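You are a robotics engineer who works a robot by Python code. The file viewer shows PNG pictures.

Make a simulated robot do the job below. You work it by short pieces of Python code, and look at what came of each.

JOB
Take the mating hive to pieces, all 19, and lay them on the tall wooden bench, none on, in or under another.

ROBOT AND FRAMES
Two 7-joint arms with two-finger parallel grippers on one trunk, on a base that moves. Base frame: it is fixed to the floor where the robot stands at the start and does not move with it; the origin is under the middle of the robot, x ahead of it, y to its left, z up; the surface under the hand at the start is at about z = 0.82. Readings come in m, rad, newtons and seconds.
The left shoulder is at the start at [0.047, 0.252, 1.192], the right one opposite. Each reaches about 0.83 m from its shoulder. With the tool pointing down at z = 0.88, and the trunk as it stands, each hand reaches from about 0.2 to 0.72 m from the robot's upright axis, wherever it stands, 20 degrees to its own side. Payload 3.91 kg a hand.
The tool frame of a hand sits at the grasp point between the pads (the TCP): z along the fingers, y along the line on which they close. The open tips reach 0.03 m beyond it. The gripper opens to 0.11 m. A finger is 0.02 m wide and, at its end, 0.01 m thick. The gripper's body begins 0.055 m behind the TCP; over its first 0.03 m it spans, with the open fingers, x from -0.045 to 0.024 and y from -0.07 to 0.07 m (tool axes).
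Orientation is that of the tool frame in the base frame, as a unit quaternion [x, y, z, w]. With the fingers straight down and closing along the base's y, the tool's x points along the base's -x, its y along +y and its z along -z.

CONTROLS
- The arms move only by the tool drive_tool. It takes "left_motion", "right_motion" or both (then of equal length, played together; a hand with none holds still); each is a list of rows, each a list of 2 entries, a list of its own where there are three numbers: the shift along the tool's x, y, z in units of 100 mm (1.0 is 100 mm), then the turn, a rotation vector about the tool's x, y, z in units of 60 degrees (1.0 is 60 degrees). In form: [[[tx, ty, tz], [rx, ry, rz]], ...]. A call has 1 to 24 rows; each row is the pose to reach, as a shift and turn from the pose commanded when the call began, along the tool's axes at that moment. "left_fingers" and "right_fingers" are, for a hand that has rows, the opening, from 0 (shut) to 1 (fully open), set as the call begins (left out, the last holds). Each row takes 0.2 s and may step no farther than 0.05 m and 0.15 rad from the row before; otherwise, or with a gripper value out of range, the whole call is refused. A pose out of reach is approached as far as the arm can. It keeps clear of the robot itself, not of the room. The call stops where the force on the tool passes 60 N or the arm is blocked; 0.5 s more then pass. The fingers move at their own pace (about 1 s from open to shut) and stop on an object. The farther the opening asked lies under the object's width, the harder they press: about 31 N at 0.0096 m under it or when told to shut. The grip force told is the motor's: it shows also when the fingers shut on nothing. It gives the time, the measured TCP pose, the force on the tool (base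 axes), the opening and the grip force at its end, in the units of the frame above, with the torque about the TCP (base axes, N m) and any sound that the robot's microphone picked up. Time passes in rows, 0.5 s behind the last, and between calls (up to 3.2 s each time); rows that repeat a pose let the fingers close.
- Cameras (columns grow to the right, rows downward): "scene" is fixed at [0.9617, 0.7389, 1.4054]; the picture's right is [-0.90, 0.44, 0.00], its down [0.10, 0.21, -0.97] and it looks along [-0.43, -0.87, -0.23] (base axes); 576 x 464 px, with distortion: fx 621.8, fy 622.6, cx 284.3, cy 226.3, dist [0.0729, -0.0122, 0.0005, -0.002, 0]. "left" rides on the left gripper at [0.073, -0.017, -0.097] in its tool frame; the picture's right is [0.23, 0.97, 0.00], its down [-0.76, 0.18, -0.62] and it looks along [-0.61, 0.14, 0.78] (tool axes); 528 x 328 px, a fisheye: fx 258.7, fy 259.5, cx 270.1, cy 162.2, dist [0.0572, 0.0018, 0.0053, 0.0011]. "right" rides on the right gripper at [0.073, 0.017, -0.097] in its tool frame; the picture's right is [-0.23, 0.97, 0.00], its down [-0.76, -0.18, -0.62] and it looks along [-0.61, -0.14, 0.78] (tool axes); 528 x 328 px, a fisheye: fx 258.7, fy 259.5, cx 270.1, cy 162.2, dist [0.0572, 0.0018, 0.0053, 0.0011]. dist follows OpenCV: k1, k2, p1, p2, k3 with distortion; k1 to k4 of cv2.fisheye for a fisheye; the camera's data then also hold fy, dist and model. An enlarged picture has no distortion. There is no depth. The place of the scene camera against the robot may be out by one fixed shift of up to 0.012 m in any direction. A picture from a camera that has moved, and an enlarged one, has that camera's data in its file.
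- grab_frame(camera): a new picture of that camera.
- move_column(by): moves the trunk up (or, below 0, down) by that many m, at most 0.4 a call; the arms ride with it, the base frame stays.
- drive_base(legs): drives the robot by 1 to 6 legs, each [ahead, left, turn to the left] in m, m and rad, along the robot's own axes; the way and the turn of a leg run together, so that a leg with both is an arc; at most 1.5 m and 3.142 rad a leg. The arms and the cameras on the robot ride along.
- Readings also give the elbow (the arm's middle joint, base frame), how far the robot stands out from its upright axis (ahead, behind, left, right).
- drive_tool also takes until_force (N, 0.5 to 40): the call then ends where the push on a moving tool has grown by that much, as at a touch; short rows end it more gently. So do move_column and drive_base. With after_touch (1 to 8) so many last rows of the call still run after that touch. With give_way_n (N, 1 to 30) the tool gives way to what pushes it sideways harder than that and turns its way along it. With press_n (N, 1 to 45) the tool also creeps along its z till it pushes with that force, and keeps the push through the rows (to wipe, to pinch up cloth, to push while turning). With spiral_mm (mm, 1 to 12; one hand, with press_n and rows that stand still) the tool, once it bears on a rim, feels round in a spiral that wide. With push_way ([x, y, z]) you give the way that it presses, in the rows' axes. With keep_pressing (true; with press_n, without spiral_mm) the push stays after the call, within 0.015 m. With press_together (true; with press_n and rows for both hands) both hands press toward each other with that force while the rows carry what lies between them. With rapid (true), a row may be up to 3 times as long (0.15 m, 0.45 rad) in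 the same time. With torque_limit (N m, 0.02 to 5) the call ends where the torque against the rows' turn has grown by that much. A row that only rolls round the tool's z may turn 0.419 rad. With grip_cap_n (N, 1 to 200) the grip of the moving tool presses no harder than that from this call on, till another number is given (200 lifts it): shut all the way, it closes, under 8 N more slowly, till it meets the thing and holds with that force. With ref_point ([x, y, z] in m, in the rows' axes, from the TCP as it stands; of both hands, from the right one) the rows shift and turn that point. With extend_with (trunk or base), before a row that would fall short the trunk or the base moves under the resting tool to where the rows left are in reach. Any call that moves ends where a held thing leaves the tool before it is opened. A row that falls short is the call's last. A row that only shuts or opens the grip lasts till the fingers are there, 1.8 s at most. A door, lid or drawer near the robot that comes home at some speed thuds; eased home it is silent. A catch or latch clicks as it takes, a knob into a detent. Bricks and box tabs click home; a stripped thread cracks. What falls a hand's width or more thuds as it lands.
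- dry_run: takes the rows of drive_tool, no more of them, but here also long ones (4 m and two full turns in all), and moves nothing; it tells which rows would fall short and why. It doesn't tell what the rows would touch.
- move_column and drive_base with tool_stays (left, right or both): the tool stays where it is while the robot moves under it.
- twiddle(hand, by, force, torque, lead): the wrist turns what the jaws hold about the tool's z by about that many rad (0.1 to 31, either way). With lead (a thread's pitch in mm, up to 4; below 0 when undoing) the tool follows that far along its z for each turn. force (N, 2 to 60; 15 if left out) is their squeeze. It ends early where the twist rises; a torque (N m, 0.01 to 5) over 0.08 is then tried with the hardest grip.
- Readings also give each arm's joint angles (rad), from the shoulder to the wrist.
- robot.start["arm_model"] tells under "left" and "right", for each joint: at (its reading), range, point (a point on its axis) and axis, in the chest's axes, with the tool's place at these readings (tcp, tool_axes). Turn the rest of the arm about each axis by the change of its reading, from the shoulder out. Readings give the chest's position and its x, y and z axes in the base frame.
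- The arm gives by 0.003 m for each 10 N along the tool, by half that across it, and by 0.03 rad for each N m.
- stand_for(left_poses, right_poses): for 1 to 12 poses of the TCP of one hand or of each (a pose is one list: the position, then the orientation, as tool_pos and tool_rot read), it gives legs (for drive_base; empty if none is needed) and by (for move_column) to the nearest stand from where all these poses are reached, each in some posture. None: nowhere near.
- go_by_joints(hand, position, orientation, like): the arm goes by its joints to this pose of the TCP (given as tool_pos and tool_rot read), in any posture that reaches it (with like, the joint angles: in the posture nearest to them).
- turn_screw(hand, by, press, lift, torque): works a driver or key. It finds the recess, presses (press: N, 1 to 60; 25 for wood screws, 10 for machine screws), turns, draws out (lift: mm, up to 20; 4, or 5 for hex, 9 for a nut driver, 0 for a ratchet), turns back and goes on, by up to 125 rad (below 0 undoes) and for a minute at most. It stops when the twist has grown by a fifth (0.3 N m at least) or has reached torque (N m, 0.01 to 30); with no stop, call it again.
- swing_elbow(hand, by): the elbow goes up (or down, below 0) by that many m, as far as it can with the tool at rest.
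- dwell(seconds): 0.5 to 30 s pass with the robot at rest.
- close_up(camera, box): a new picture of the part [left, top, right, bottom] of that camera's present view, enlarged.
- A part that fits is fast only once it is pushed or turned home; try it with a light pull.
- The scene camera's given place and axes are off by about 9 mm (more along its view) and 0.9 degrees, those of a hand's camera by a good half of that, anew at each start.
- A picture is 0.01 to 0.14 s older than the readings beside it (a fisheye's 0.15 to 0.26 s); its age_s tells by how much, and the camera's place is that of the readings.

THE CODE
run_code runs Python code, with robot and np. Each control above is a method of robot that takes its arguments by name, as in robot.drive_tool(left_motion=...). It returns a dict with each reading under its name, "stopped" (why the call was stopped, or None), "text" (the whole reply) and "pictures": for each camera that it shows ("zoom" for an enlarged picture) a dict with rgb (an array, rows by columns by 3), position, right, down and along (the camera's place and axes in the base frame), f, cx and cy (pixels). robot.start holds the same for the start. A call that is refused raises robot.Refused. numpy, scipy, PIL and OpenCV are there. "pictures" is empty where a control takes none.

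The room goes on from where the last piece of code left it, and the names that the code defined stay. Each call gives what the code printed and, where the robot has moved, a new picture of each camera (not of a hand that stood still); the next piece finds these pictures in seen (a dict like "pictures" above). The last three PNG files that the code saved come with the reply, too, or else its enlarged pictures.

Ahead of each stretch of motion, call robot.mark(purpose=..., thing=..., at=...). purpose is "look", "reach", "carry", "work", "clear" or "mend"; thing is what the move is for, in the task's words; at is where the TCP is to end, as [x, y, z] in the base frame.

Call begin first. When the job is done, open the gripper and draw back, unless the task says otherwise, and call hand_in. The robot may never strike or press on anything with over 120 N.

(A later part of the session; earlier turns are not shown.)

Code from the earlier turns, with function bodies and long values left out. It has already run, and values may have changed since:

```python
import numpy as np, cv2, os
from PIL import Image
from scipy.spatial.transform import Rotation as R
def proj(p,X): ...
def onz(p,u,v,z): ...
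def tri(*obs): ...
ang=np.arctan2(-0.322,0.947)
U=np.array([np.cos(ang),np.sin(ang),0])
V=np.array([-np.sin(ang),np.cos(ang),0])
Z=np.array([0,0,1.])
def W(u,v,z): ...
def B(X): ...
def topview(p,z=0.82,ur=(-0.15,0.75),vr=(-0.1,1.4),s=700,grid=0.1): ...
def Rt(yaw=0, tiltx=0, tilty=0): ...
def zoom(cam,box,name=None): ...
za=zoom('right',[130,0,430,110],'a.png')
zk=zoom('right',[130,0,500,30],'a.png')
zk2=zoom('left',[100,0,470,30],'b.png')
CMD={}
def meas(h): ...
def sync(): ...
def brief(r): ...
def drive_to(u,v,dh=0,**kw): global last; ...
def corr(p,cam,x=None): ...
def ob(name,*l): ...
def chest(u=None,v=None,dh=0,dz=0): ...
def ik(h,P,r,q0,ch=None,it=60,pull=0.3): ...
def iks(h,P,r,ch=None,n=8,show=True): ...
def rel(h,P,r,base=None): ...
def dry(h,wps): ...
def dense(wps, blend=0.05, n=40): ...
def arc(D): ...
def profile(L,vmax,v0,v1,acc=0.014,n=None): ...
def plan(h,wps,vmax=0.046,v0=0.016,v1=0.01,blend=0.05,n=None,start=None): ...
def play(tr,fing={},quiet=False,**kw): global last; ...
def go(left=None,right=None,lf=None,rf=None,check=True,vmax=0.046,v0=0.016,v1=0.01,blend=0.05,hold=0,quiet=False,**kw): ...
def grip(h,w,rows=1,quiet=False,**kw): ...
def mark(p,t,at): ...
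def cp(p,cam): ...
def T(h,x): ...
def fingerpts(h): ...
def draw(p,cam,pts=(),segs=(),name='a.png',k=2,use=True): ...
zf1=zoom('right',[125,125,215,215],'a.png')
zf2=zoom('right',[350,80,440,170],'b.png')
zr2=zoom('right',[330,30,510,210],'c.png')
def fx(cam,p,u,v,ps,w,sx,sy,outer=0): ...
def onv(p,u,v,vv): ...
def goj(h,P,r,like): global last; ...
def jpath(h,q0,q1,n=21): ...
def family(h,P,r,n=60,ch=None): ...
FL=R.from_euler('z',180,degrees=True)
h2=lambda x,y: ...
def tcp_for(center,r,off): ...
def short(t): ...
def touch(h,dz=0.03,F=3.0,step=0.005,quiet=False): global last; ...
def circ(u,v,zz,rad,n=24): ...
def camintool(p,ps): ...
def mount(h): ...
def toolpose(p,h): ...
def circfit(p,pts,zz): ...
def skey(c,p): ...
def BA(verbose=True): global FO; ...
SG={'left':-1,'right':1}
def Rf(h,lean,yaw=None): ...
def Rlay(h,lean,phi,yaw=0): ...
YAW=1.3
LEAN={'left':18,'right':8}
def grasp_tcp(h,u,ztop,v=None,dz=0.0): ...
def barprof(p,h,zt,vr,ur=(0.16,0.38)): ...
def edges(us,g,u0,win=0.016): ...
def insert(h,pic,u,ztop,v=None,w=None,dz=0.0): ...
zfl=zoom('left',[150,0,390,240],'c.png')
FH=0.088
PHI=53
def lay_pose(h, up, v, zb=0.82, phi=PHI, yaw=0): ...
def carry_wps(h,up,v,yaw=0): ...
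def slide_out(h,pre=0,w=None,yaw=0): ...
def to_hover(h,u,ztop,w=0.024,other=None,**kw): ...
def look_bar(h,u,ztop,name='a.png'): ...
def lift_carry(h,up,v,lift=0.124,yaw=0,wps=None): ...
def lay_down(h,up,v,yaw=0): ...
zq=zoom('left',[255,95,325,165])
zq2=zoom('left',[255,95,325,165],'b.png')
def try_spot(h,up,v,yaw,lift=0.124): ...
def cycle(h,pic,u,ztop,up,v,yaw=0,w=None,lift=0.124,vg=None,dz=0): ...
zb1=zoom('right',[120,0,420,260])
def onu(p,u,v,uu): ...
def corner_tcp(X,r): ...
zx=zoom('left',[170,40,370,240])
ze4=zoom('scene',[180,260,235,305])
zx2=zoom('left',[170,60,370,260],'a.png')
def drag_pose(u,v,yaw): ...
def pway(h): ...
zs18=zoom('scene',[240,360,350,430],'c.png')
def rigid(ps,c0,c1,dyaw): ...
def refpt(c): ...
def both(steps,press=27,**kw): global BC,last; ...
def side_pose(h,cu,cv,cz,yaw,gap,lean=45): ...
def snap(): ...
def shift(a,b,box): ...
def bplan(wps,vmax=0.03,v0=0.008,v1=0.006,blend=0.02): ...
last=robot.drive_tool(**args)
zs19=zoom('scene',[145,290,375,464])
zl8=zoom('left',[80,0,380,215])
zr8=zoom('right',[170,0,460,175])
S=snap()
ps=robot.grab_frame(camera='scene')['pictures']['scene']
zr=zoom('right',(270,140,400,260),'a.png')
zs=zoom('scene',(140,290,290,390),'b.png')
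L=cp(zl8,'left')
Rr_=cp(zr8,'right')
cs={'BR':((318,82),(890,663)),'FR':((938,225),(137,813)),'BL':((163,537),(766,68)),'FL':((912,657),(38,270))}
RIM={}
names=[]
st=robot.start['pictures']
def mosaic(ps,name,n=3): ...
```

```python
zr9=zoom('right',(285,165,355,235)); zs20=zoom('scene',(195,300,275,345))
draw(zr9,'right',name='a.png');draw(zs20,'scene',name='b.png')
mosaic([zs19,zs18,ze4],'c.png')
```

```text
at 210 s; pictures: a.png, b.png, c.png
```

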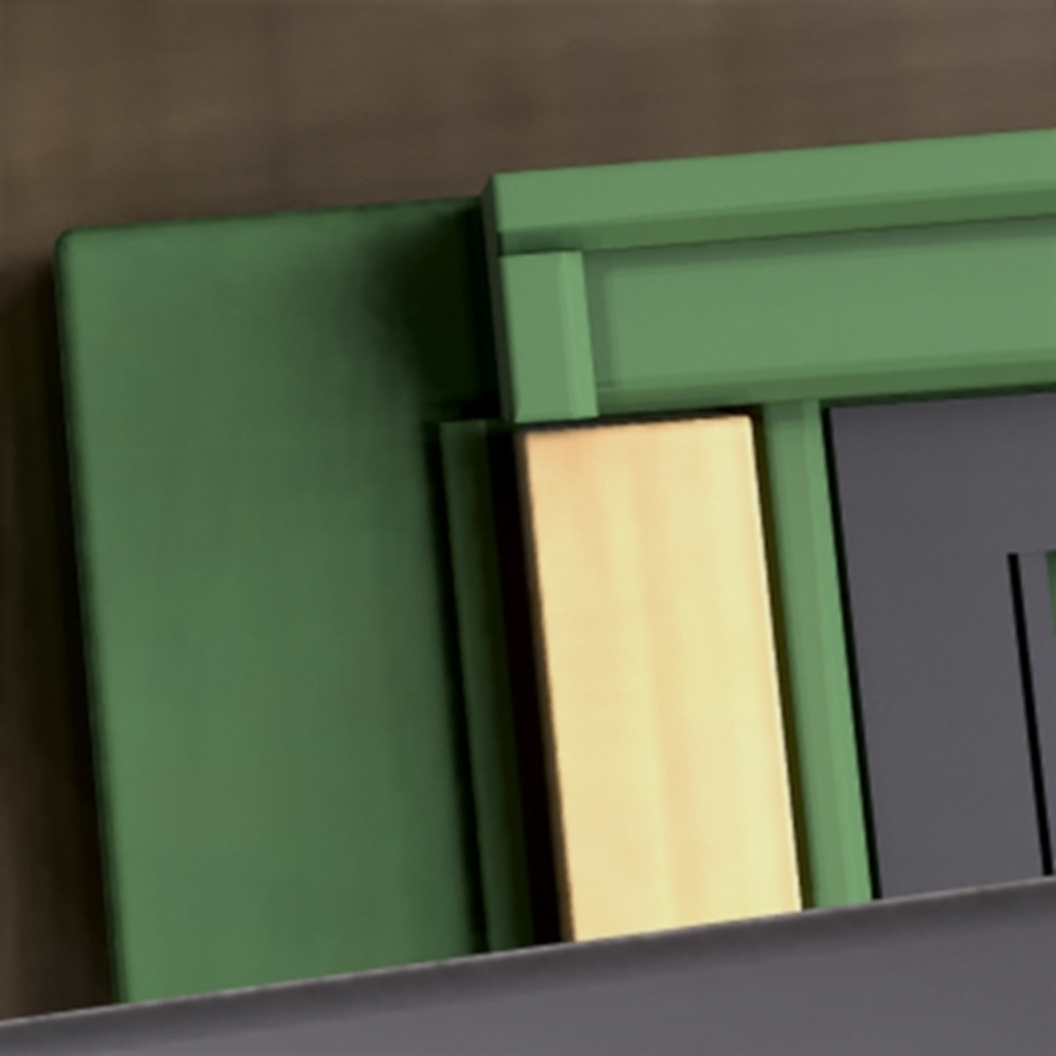

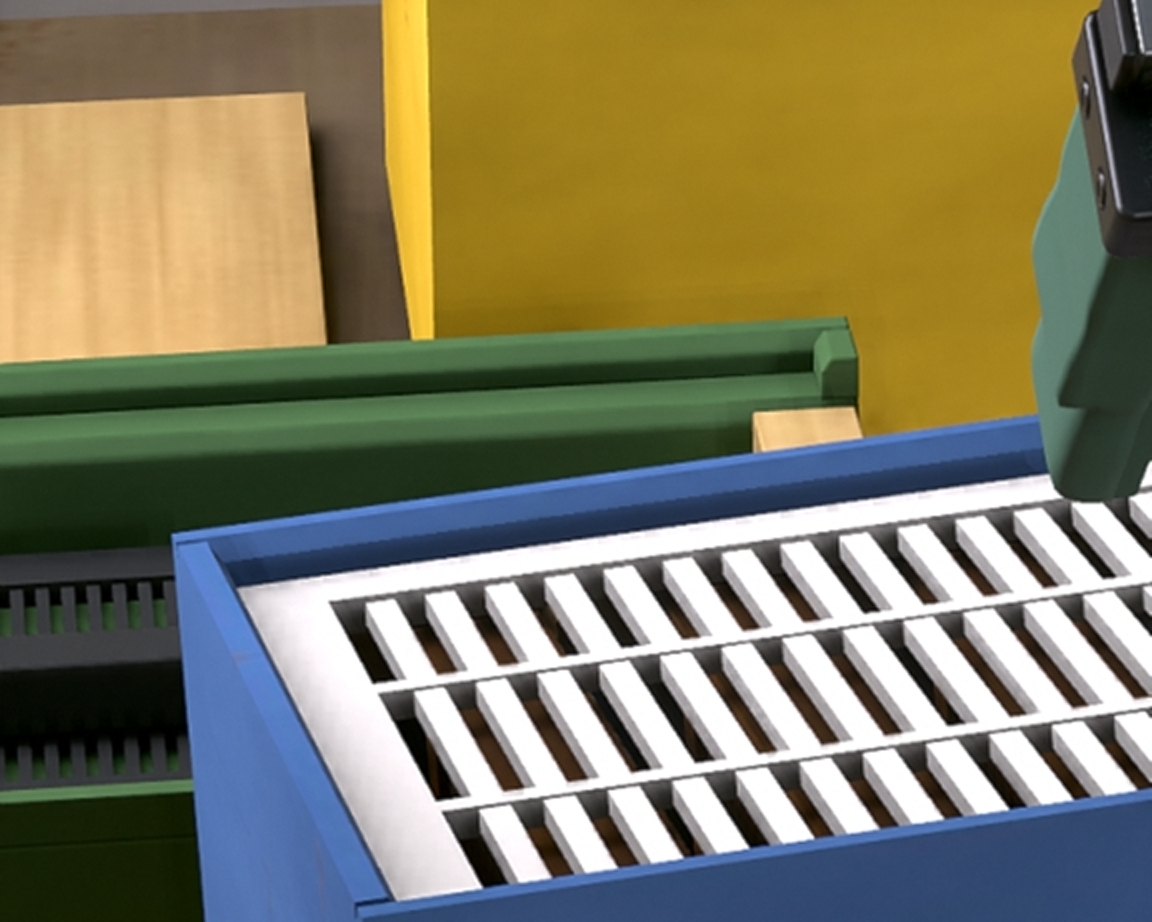

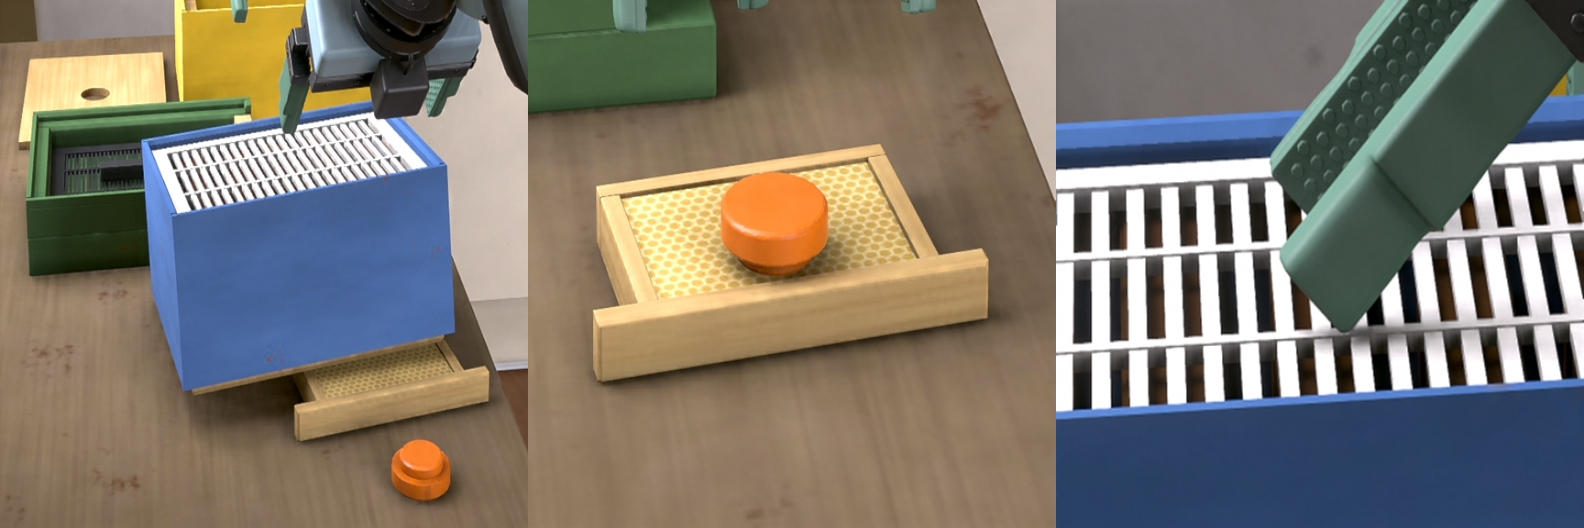

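```python
Rz=cp(zr9,'right');Sz=cp(zs20,'scene')
print('floor wall corner',B(onz(Rz,*h2(497,176),0.8785)),' scene far corner',B(onz(Sz,*h2(848,318),0.8785)))
for z in (0.868,0.870,0.872,0.874):
    print(z,[B(onz(Rz,*h2(*x),z))[:2] for x in ((525,432),(751,416),(573,940),(801,908))],[B(onz(Sz,*h2(*x),z))[:2] for x in ((855,407),(753,412))])
for z in (0.845,0.848,0.851):
    print('deck',z,[B(onz(Rz,*h2(*x),z))[:2] for x in ((58,232),(480,197),(441,423),(828,408),(764,405))])
# scene side view of floor: step lines
zs21=zoom('scene',(150,310,230,385));draw(zs21,'scene',name='a.png')
draw(zf2,'right',name='b.png')
```

```text
floor wall corner [0.1606 0.4928 0.8785]  scene far corner [0.1653 0.321  0.8785]
0.868 [array([0.1615, 0.474 ]), array([0.1781, 0.4744]), array([0.1623, 0.4368]), array([0.1787, 0.4386])] [array([0.1654, 0.3333]), array([0.1818, 0.3332])]
0.87 [array([0.1615, 0.4741]), array([0.1779, 0.4744]), array([0.1622, 0.4371]), array([0.1786, 0.4389])] [array([0.1658, 0.3384]), array([0.1822, 0.3382])]
0.872 [array([0.1614, 0.4741]), array([0.1777, 0.4745]), array([0.1621, 0.4374]), array([0.1784, 0.4392])] [array([0.1662, 0.3434]), array([0.1825, 0.3433])]
0.874 [array([0.1613, 0.4742]), array([0.1775, 0.4745]), array([0.162 , 0.4377]), array([0.1782, 0.4395])] [array([0.1667, 0.3484]), array([0.1829, 0.3483])]
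deck 0.845 [array([0.1255, 0.4918]), array([0.1601, 0.4927]), array([0.1557, 0.4746]), array([0.1862, 0.4742]), array([0.1813, 0.4747])]
deck 0.848 [array([0.1258, 0.4917]), array([0.1601, 0.4925]), array([0.1557, 0.4746]), array([0.1859, 0.4743]), array([0.181 , 0.4748])]
deck 0.851 [array([0.1261, 0.4916]), array([0.16  , 0.4924]), array([0.1556, 0.4747]), array([0.1856, 0.4743]), array([0.1807, 0.4748])]
at 210 s; pictures: a.png, b.png
```

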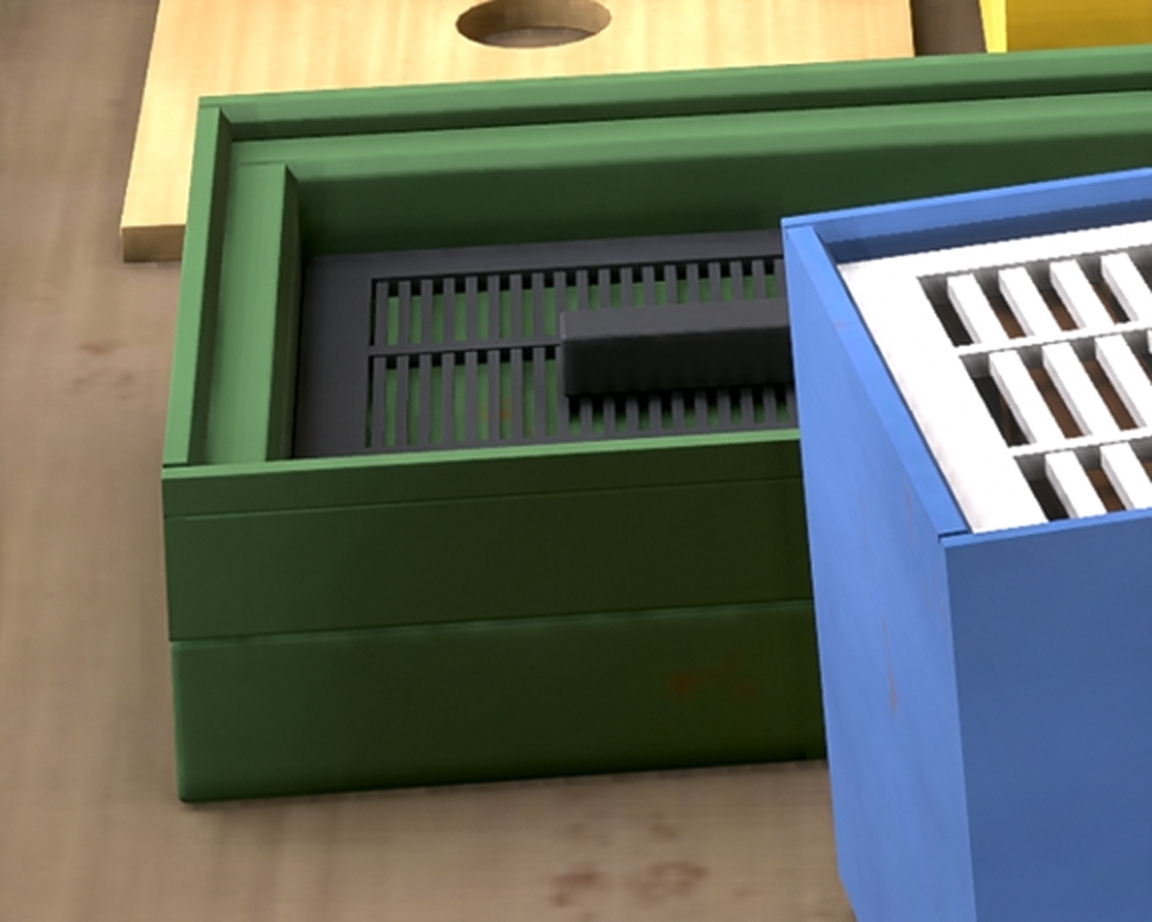

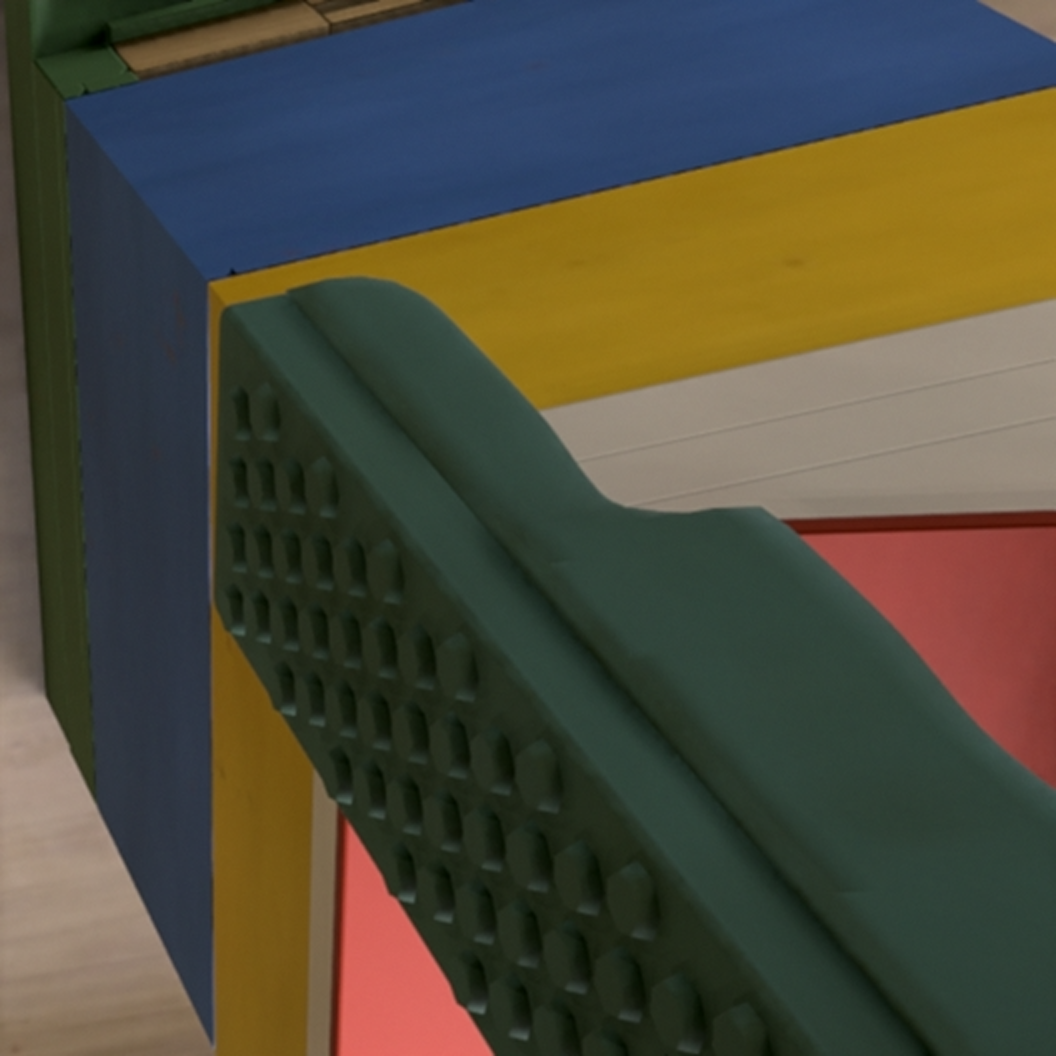

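```python
am=robot.start['arm_model']
print({k:(v if k!='joints' else None) for k,v in am['left'].items()} if isinstance(am['left'],dict) else am['left'])
print(FL.as_rotvec(),SG,LEAN,YAW)
```

```text
{'at': [2.77106, 0.10594, -1.56259, 1.28631, -0.77039, 1.86035, -1.8319], 'range': [[-1.15192, 2.96706], [-0.40143, 2.56563], [-2.56563, 2.56563], [0.03491, 2.51327], [-2.86234, 2.86234], [-2.00713, 2.00713], [-3.00197, 3.00197]], 'point': [[0.02, 0.182, 0.0], [0.02, 0.252, 0.0], [0.056, 0.2626, 0.0925], [0.1408, 0.2574, 0.3115], [0.1637, 0.1779, 0.3725], [0.1909, -0.0153, 0.4472], [0.2104, -0.0155, 0.3958]], 'axis': [[0.0, -1.0, 0.0], [-0.9321, 0.0, 0.3621], [-0.3601, -0.1058, -0.9269], [0.9324, -0.0082, -0.3613], [-0.1304, 0.9247, -0.3576], [0.9039, 0.2591, 0.3404], [-0.3532, 0.0031, 0.9355]], 'slides': [False, False, False, False, False, False, False], 'tcp': [0.258, -0.0159, 0.2695], 'tool_axes': [[-0.9356, -0.0011, -0.3532], [0.0001, 1.0, -0.0033], [0.3532, -0.0031, -0.9355]]}
[0.     0.     3.1416] {'left': -1, 'right': 1} {'left': 18, 'right': 24} 1.3
at 210 s; pictures: none, as the robot has not moved
```

```python
print(PHI,FH)
zl9=zoom('left',(185,110,335,230));draw(zl9,'left',name='a.png')
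zs22=zoom('scene',(255,380,375,464));draw(zs22,'scene',name='b.png')
Image.fromarray(topview(cp(S['left'],'left'),z=0.8195,ur=(-0.06,0.3),vr=(0.5,0.85),s=2400,grid=0.02)).save('c.png')
```

```text
53 0.088
at 210 s; pictures: a.png, b.png, c.png
```

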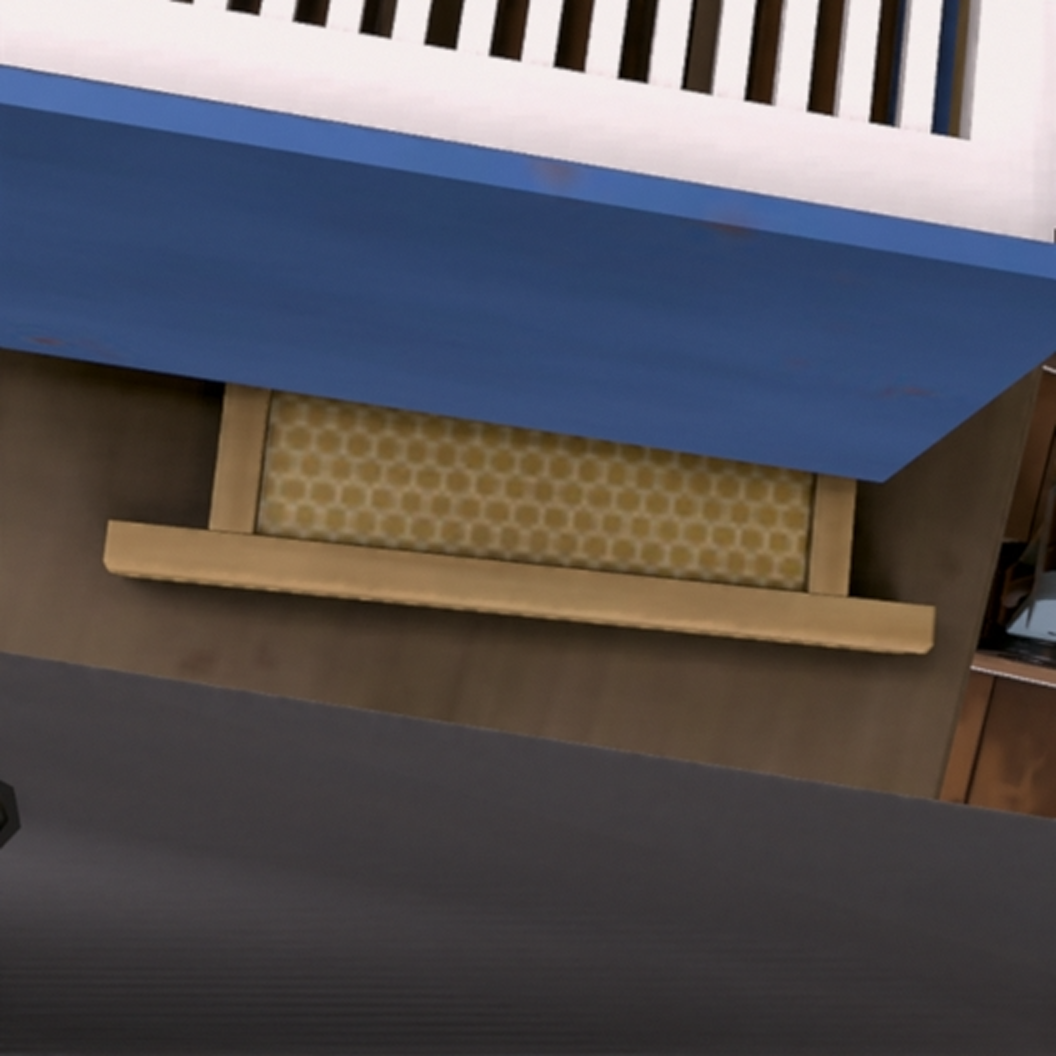

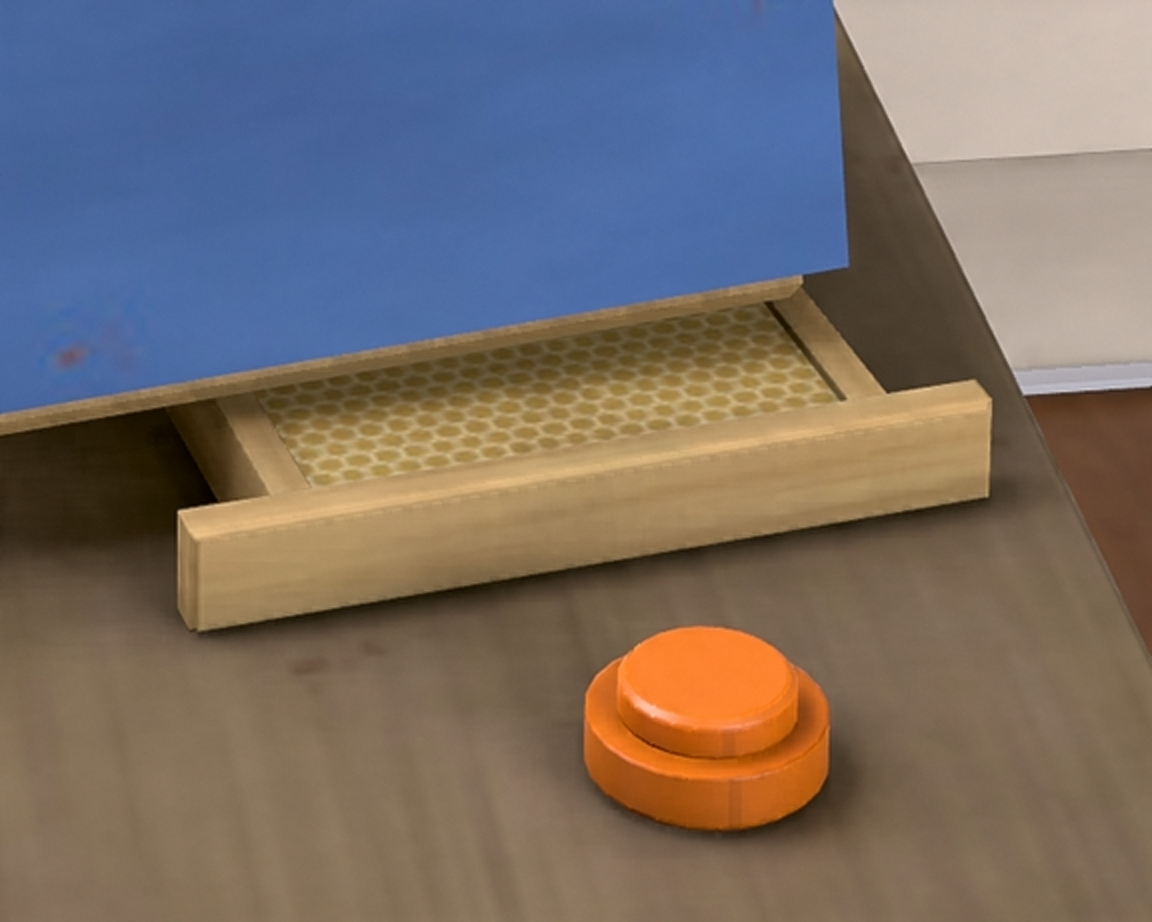

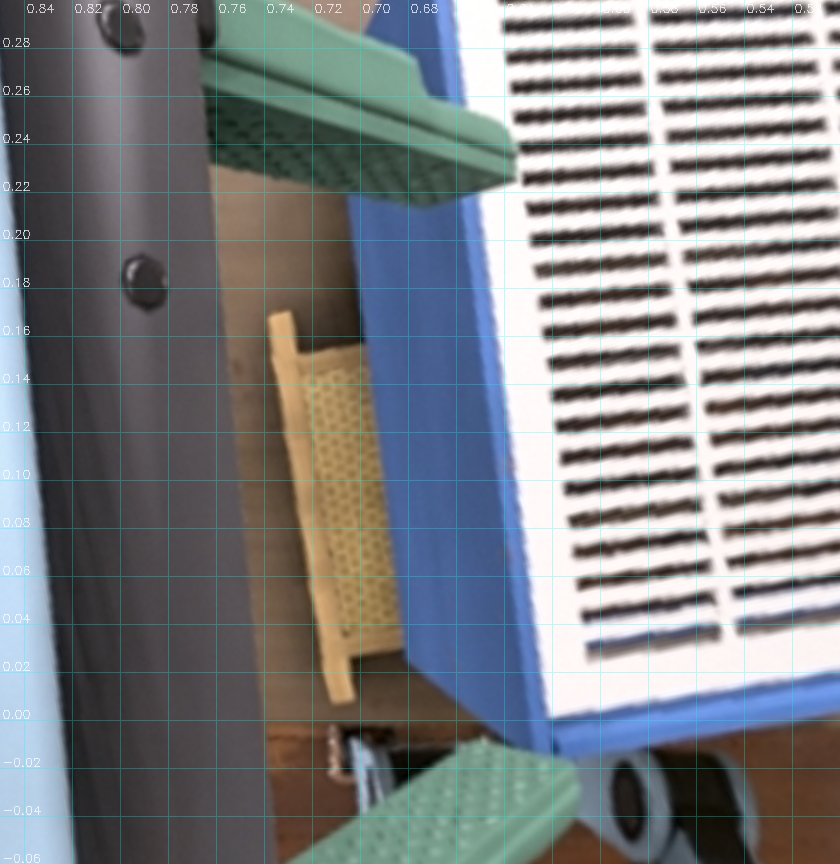

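```python
Lz=cp(zl9,'left');Sz=cp(zs22,'scene')
for nm,a,b in (('back outer',(103,566),(197,541)),('back inner',(108,520),(179,511)),('front outer',(935,645),(991,398)),('front inner',(935,606),(976,380)),('box FL bottom',(886,483),(848,267))):
    X,e=tri((Lz,*h2(*a)),(Sz,*h2(*b)));print(nm,B(X),e,' L on z',B(onz(Lz,*h2(*a),0.8385))[:2],' S on z',B(onz(Sz,*h2(*b),0.8385))[:2])
print('bench edge',[B(onz(Lz,*h2(*a),0.8195))[:2] for a in ((1035,368),(938,800))],[B(onz(Sz,*h2(*a),0.8195))[:2] for a in ((838,8),(1150,668))])
print('lug bottom',B(onz(Sz,*h2(197,631),0.8195)),B(onz(Sz,*h2(989,497),0.8195)))
for z in (0.835,0.8375): print('plug stem top',z,B(onz(Sz,*h2(708,678),z)))
print('plug bottom near',B(onz(Sz,*h2(722,829),0.8195)),'head top l/r',B(onz(Sz,*h2(584,715),0.83)),B(onz(Sz,*h2(831,715),0.83)))
# rim via rigid fit
from scipy.optimize import least_squares
ps_=cp(ps,'scene')
def boxpt(x,a,b,c): return W(*x[:3])+(R.from_euler('z',ang+x[3])*R.from_euler('y',x[4])*R.from_euler('x',x[5])).apply([a,b,c])
def res(x):
    o=[];hl,hw=x[6],x[7]
    for k,(a,b) in cs.items():
        X=boxpt(x,hl*(1 if k[0]=='B' else -1),hw*(1 if k[1]=='L' else -1),0)
        o+=list(proj(L,X)[0]-h2(*a))+list(proj(Rr_,X)[0]-h2(*b))
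    return o
sol=least_squares(res,[0.157,0.605,0.95,0.12,0.04,0.12,0.107,0.084]);print(sol.x,np.degrees(sol.x[3:6]),np.round(sol.fun,1))
BX=sol.x.copy()
for k,pt in (('BR',(258,183)),):pass
print('FL bottom from fit',B(boxpt(BX,-BX[6],BX[7],-0.108)),'BR lip',B(boxpt(BX,BX[6]-.006,-BX[7]+.006,-0.114)),'FR lip',B(boxpt(BX,-BX[6]+.006,-BX[7]+.006,-0.114)),'FL lip',B(boxpt(BX,-BX[6]+.006,BX[7]-.006,-0.114)))
```

```text
back outer [0.1655 0.7386 0.8385] [0.0, 0.0]  L on z [0.1655 0.7386]  S on z [0.1655 0.7386]
back inner [0.1673 0.7304 0.8397] [0.0004, 0.0004]  L on z [0.167  0.7304]  S on z [0.1675 0.7283]
front outer [0.0139 0.7125 0.8404] [0.0011, 0.0011]  L on z [0.0121 0.7124]  S on z [0.0142 0.7098]
front inner [0.0152 0.7053 0.84  ] [0.0008, 0.0008]  L on z [0.0138 0.7051]  S on z [0.0153 0.703 ]
box FL bottom [0.0352 0.6876 0.8552] [0.0013, 0.0013]  L on z [0.029  0.6847]  S on z [0.0292 0.6578]
bench edge [array([-0.0018,  0.6493]), array([-0.0025,  0.7407])] [array([-0.0029,  0.5104]), array([0.0007, 0.7713])]
lug bottom [0.1653 0.7365 0.8195] [0.0146 0.7118 0.8195]
plug stem top 0.835 [0.0836 0.7882 0.835 ]
plug stem top 0.8375 [0.0845 0.7921 0.8375]
plug bottom near [0.0853 0.8087 0.8195] head top l/r [0.1052 0.7885 0.83  ] [0.0635 0.7943 0.83  ]
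[0.1571 0.6046 0.9495 0.1236 0.0412 0.1201 0.1068 0.0833] [7.0802 2.3609 6.8816] [-0.5 -0.3 -0.8  0.2 -0.5 -1.   1.  -0.9  1.1 -0.2  1.5 -0.   1.5  1.5  0.1  0.5]
FL bottom from fit [0.0355 0.6858 0.8568] BR lip [0.2598 0.5539 0.823 ] FR lip [0.0599 0.529  0.8314] FL lip [0.0418 0.6813 0.8498]
at 210 s; pictures: none, as the robot has not moved
```

```python
zs23=zoom('scene',(195,320,355,430))
def boxsegs(x,H=0.108,Hl=0.114):
    hl,hw=x[6],x[7];S_=[]
    for (a,b,z) in ((hl,hw,0),(hl,hw,-H),(hl-.006,hw-.006,-Hl)):
        c=[boxpt(x,a*i,b*j,z) for i,j in ((1,1),(1,-1),(-1,-1),(-1,1))]
        S_+=[(c[i],c[(i+1)%4]) for i in range(4)]
    return S_
draw(zs23,'scene',segs=boxsegs(BX),name='a.png');draw(zs23,'scene',name='b.png')
zs24=zoom('scene',(200,375,260,425));draw(zs24,'scene',name='c.png')
```

```text
at 210 s; pictures: a.png, b.png, c.png
```

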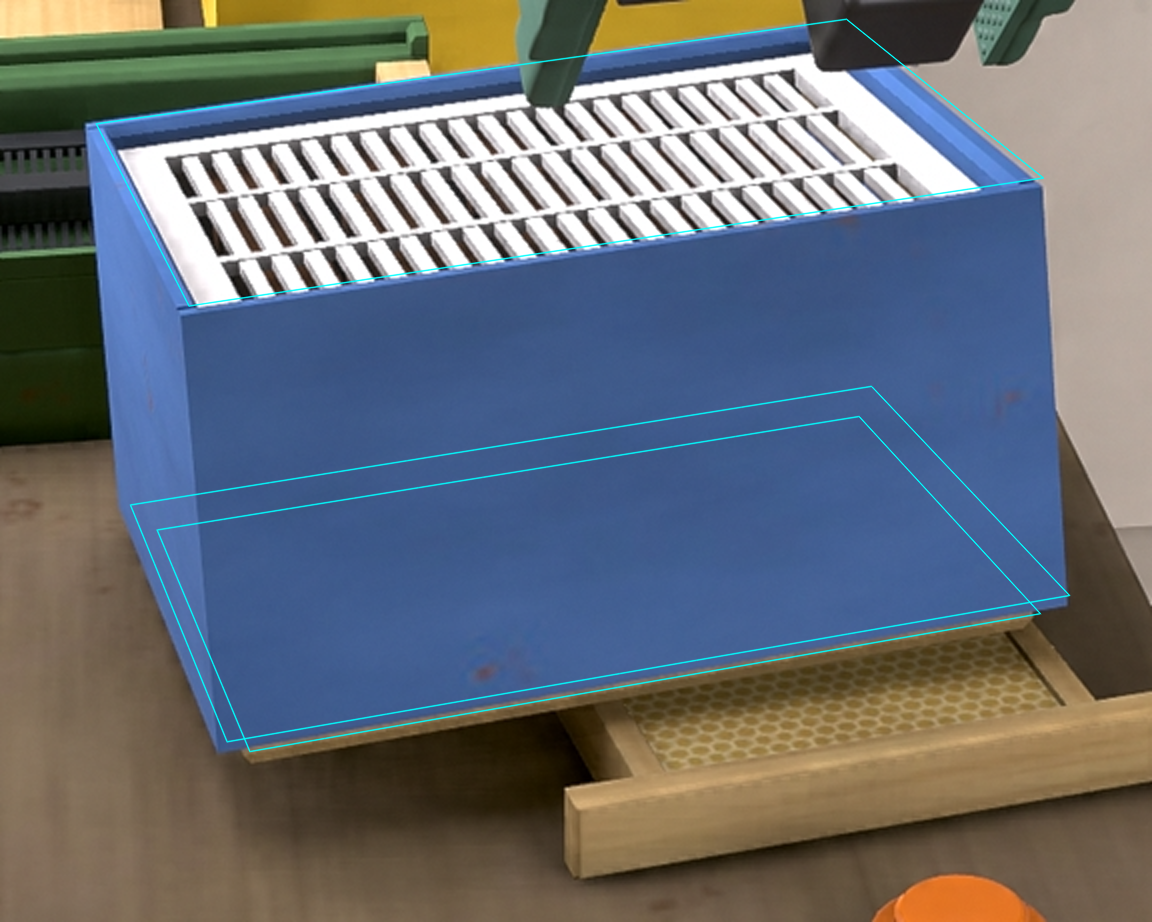

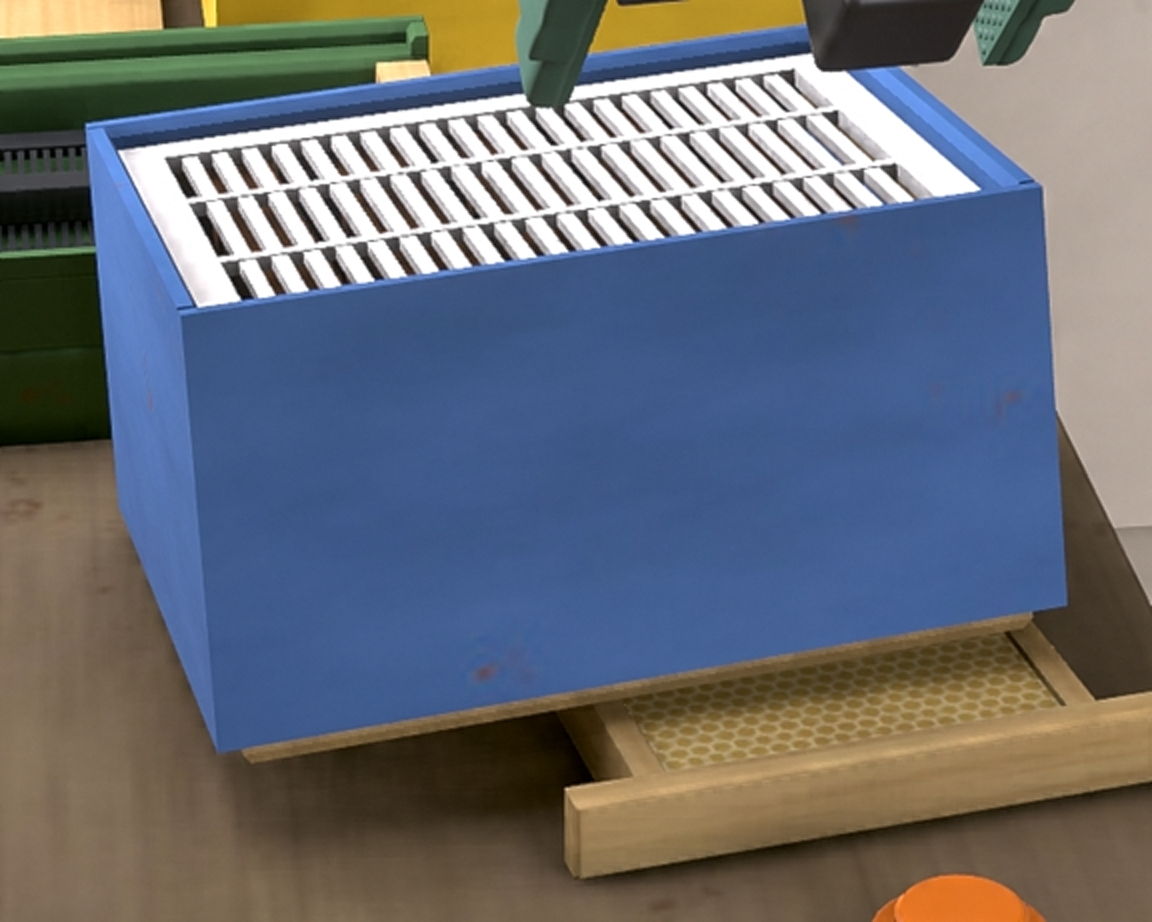

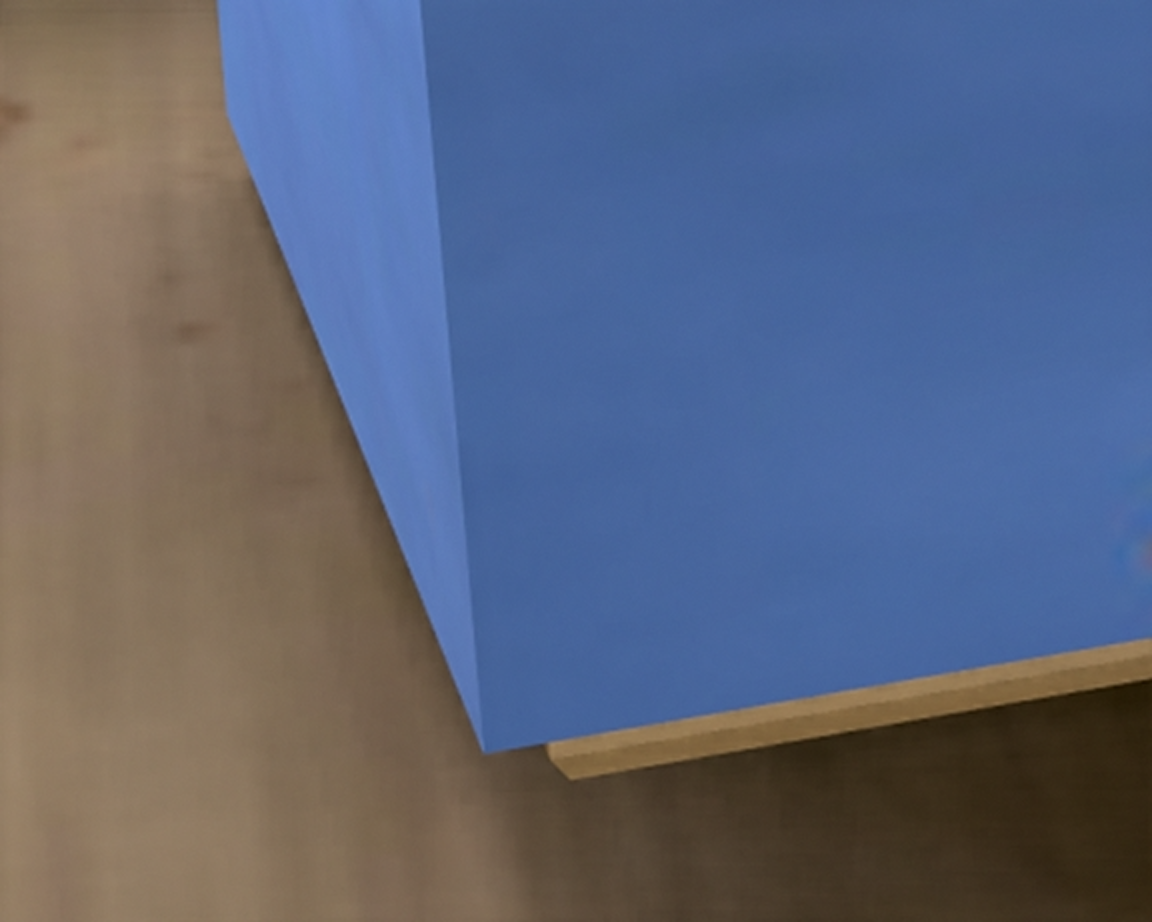

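```python
Sz=cp(zs23,'scene')
sc=[((1,-1,0),(86,125)),((1,1,0),(179,311)),((-1,1,0),(1042,184)),((1,-1,1),(118,511)),((1,1,1),(218,753)),((-1,1,1),(1067,604))]
def res(x):
    o=[];hl,hw,H=x[6:9]
    for k,(a,b) in cs.items():
        X=boxpt(x,hl*(1 if k[0]=='B' else -1),hw*(1 if k[1]=='L' else -1),0)
        o+=list(proj(L,X)[0]-h2(*a))+list(proj(Rr_,X)[0]-h2(*b))
    for (i,j,k),a in sc: o+=list(proj(Sz,boxpt(x,hl*i,hw*j,-H*k)+x[9]*U+x[10]*Z)[0]-h2(*a))
    o+=list(0.5*(proj(Lz,boxpt(x,-hl,hw,-H))[0]-h2(886,483)))
    o+=[x[9]*300,x[10]*300]
    return o
sol=least_squares(res,list(BX)+[0.11,0,0]);x=sol.x;print(np.round(x,4),np.degrees(x[3:6]),np.round(sol.fun,1))
BX=x.copy()
for Hl in (0.116,0.118):
    print(Hl,[np.round(B(boxpt(BX,i*(BX[6]-.008),j*(BX[7]-.008),-Hl)),4) for i,j in ((1,-1),(-1,-1),(-1,1),(1,1))])
for a in ((252,763),(1025,627)):
    print(a,[np.round(proj(Sz,boxpt(x,(1 if a[0]<500 else -1)*(x[6]-.008),x[7]-.008,-Hl)+x[9]*U+x[10]*Z)[0]*2+.5) for Hl in (0.116,0.118,0.12)])
```

```text
[ 0.1569  0.6048  0.9489  0.1239  0.04    0.1189  0.1074  0.0837  0.1092  0.0018 -0.0003] [7.0967 2.2934 6.8121] [-1.1 -0.  -0.1  0.7  0.1 -0.3  0.4 -0.1  0.4  1.3  1.7 -0.1  2.1  3.  -0.5  1.1  0.5  0.7  0.2 -0.1 -1.1 -0.7  1.6  0.3 -0.3 -0.6 -0.6  0.4 -0.8 -1.9  0.5
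 -0.1]
0.116 [array([0.2582, 0.5555, 0.8208]), array([0.061 , 0.531 , 0.8288]), array([0.0431, 0.6802, 0.8467]), array([0.2403, 0.7048, 0.8388])]
0.118 [array([0.2581, 0.5557, 0.8188]), array([0.0609, 0.5312, 0.8268]), array([0.043 , 0.6805, 0.8447]), array([0.2402, 0.705 , 0.8368])]
(252, 763) [array([247., 760.]), array([248., 768.]), array([249., 775.])]
(1025, 627) [array([1027.,  624.]), array([1027.,  632.]), array([1028.,  639.])]
at 210 s; pictures: none, as the robot has not moved
```

```python
C0,CA0=chest();CH=(C0+0.192*V,CA0)
def boxR(x): return R.from_euler('z',ang+x[3])*R.from_euler('y',x[4])*R.from_euler('x',x[5])
RZ0=R.from_euler('z',ang)
def pinch(h,x,depth=0.005,off=0.0):
    # TCP pose for a pinch on the short wall's rim (left: back wall, right: front wall)
    s=1 if h=='left' else -1
    r=boxR(x)*RZ0.inv()*Rf(h,0,0)
    return boxpt(x,s*(BX[6]-0.0025),off,0.03-depth),r
def chain(h,poses,q0,ch,show=True):
    q=np.array(q0);prev=None
    for nm,(P,r) in poses:
        if prev is not None:
            for t in np.linspace(0,1,6)[1:-1]:
                q=ik(h,prev[0]+(P-prev[0])*t,prev[1]*R.from_rotvec((prev[1].inv()*r).as_rotvec()*t),q,ch,it=15)[0]
        q,e,m,el=ik(h,P,r,q,ch);prev=(P,r)
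        if show: print('%-12s'%nm,np.round(B(P),3),'err %.3f margin %.2f'%(e,m),np.round(q,2),'elbow',np.round(B(el),2))
    return q
YF=9.7;fd=R.from_euler('z',YF,degrees=True).apply(U);fl=R.from_euler('z',YF,degrees=True).apply(V)
FC=W(0.0895,0.7255,0.8385)
PLUG1=FC+0.0335*fd-0.0135*fl
BC=FC-(0.0135+0.023)*fl;print('plug spot',B(PLUG1),'box centre',B(BC))
BX2=np.array([B(BC)[0],B(BC)[1],0.8195+0.117,np.radians(YF),0,0]+list(BX[6:]))
def plugpose(Pc,lean=30,yaw=YF):
    r=Rf('left',lean,yaw);side=R.from_euler('z',yaw,degrees=True).apply(V)
    return Pc+0.0065*Z-0.004*side-0.03*r.apply([0,0,1]),r
ql=last['left_joint angles'];qr=last['right_joint angles']
hi=lambda x,d:np.r_[x[:2],x[2]+d,x[3:]]
chain('left',[('now',(CMD['left'][0]+0.192*V,CMD['left'][1])),('plug',plugpose(W(0.0845,0.79,0.8195))),('plug1',plugpose(PLUG1)),('above',pinch('left',hi(BX,0.04))),('pinch',pinch('left',BX)),('carry',pinch('left',hi(BX2,0.045))),('down',pinch('left',BX2))],ql,CH)
def platepose(x,th,s,yaw=0,deep=0.022):
    # hand from the right, closing normal to the plate hinged at the back; s from the hinge
    Q=boxR(x)*R.from_euler('y',th,degrees=True)
    Hh=boxpt(x,0.1015,0,-0.0115);X=Hh+Q.apply([-s,-0.079+deep,0.0025])
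    r=Q*R.from_euler('z',yaw,degrees=True)*RZ0.inv()*R.from_rotvec(-np.pi/2*V*0+np.pi/2*U)*RTH
    return X-0.03*r.apply([0,0,1]),r
for nm,RTH in (('cam fwd',Rt(0)*FL),('cam back',Rt(0))):
    P,r=platepose(BX2,14,0.15);print(nm,'z',np.round(RZ0.inv().apply(r.apply([0,0,1])),2),'x',np.round(RZ0.inv().apply(r.apply([1,0,0])),2))
    chain('right',[('now',(CMD['right'][0]+0.192*V,CMD['right'][1])),('pinch',pinch('right',BX)),('carry',pinch('right',hi(BX2,0.045))),('down',pinch('right',BX2)),('plate',(P,r))],qr,CH)
```

```text
plug spot [0.1248 0.7178 0.8385] box centre [0.0956 0.6895 0.8385]
now          [0.112 0.914 1.037] err 0.000 margin 0.33 [ 1.67  1.36 -1.33  2.18 -1.09  0.99 -0.82] elbow [-0.13  1.25  1.17]
plug         [0.083 0.801 0.852] err 0.000 margin 0.31 [ 1.29  0.92 -1.42  2.2  -2.03  0.97 -0.16] elbow [-0.05  1.18  1.06]
plug1        [0.123 0.729 0.871] err 0.000 margin 0.47 [ 1.4   0.68 -1.44  2.04 -2.    1.05 -0.07] elbow [0.01 1.12 1.05]
above        [0.262 0.615 1.009] err 0.000 margin 0.22 [ 2.05 -0.18 -1.75  0.87 -1.38  1.62 -0.41] elbow [0.09 0.84 1.22]
pinch        [0.262 0.615 0.969] err 0.000 margin 0.22 [ 1.96 -0.18 -1.74  0.87 -1.45  1.58 -0.41] elbow [0.09 0.84 1.19]
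carry        [0.199 0.707 1.006] err 0.000 margin 0.57 [ 2.09  0.29 -1.74  1.63 -1.43  1.44 -0.08] elbow [0.09 1.   1.23]
down         [0.199 0.707 0.962] err 0.000 margin 0.61 [ 2.    0.28 -1.76  1.62 -1.52  1.4  -0.07] elbow [0.1  0.99 1.2 ]
cam fwd z [-0.17  0.99 -0.  ] x [ 0.96  0.16 -0.24]
now          [0.134 0.683 1.035] err 0.000 margin 0.52 [ 1.64  0.6  -1.28  1.99 -1.48  1.04 -0.39] elbow [0.05 0.26 1.11]
pinch        [0.054 0.589 0.978] err 0.000 margin 0.26 [ 1.97  0.61 -1.68  2.26 -1.56  1.37 -0.05] elbow [0.06 0.26 1.19]
carry        [-0.008  0.672  1.006] err 0.000 margin 0.27 [ 2.15  0.21 -1.7   2.25 -1.47  1.38  0.27] elbow [0.09 0.39 1.25]
down         [-0.008  0.672  0.962] err 0.000 margin 0.27 [ 2.05  0.2  -1.78  2.24 -1.61  1.36  0.29] elbow [0.1  0.39 1.22]
plate        [0.067 0.596 0.964] err 0.000 margin 0.53 [ 1.06  0.95 -1.22  1.99 -0.43  0.77  0.02] elbow [-0.09  0.17  1.03]
cam back z [-0.17  0.99 -0.  ] x [-0.96 -0.16  0.24]
now          [0.134 0.683 1.035] err 0.000 margin 0.52 [ 1.64  0.6  -1.28  1.99 -1.48  1.04 -0.39] elbow [0.05 0.26 1.11]
pinch        [0.054 0.589 0.978] err 0.000 margin 0.26 [ 1.97  0.61 -1.68  2.26 -1.56  1.37 -0.05] elbow [0.06 0.26 1.19]
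carry        [-0.008  0.672  1.006] err 0.000 margin 0.27 [ 2.15  0.21 -1.7   2.25 -1.47  1.38  0.27] elbow [0.09 0.39 1.25]
down         [-0.008  0.672  0.962] err 0.000 margin 0.27 [ 2.05  0.2  -1.78  2.24 -1.61  1.36  0.29] elbow [0.1  0.39 1.22]
plate        [0.067 0.596 0.964] err 0.000 margin 0.22 [ 1.91  0.85 -2.29  1.98 -2.64 -0.79 -0.8 ] elbow [0.   0.19 1.16]
at 210 s; pictures: none, as the robot has not moved
```

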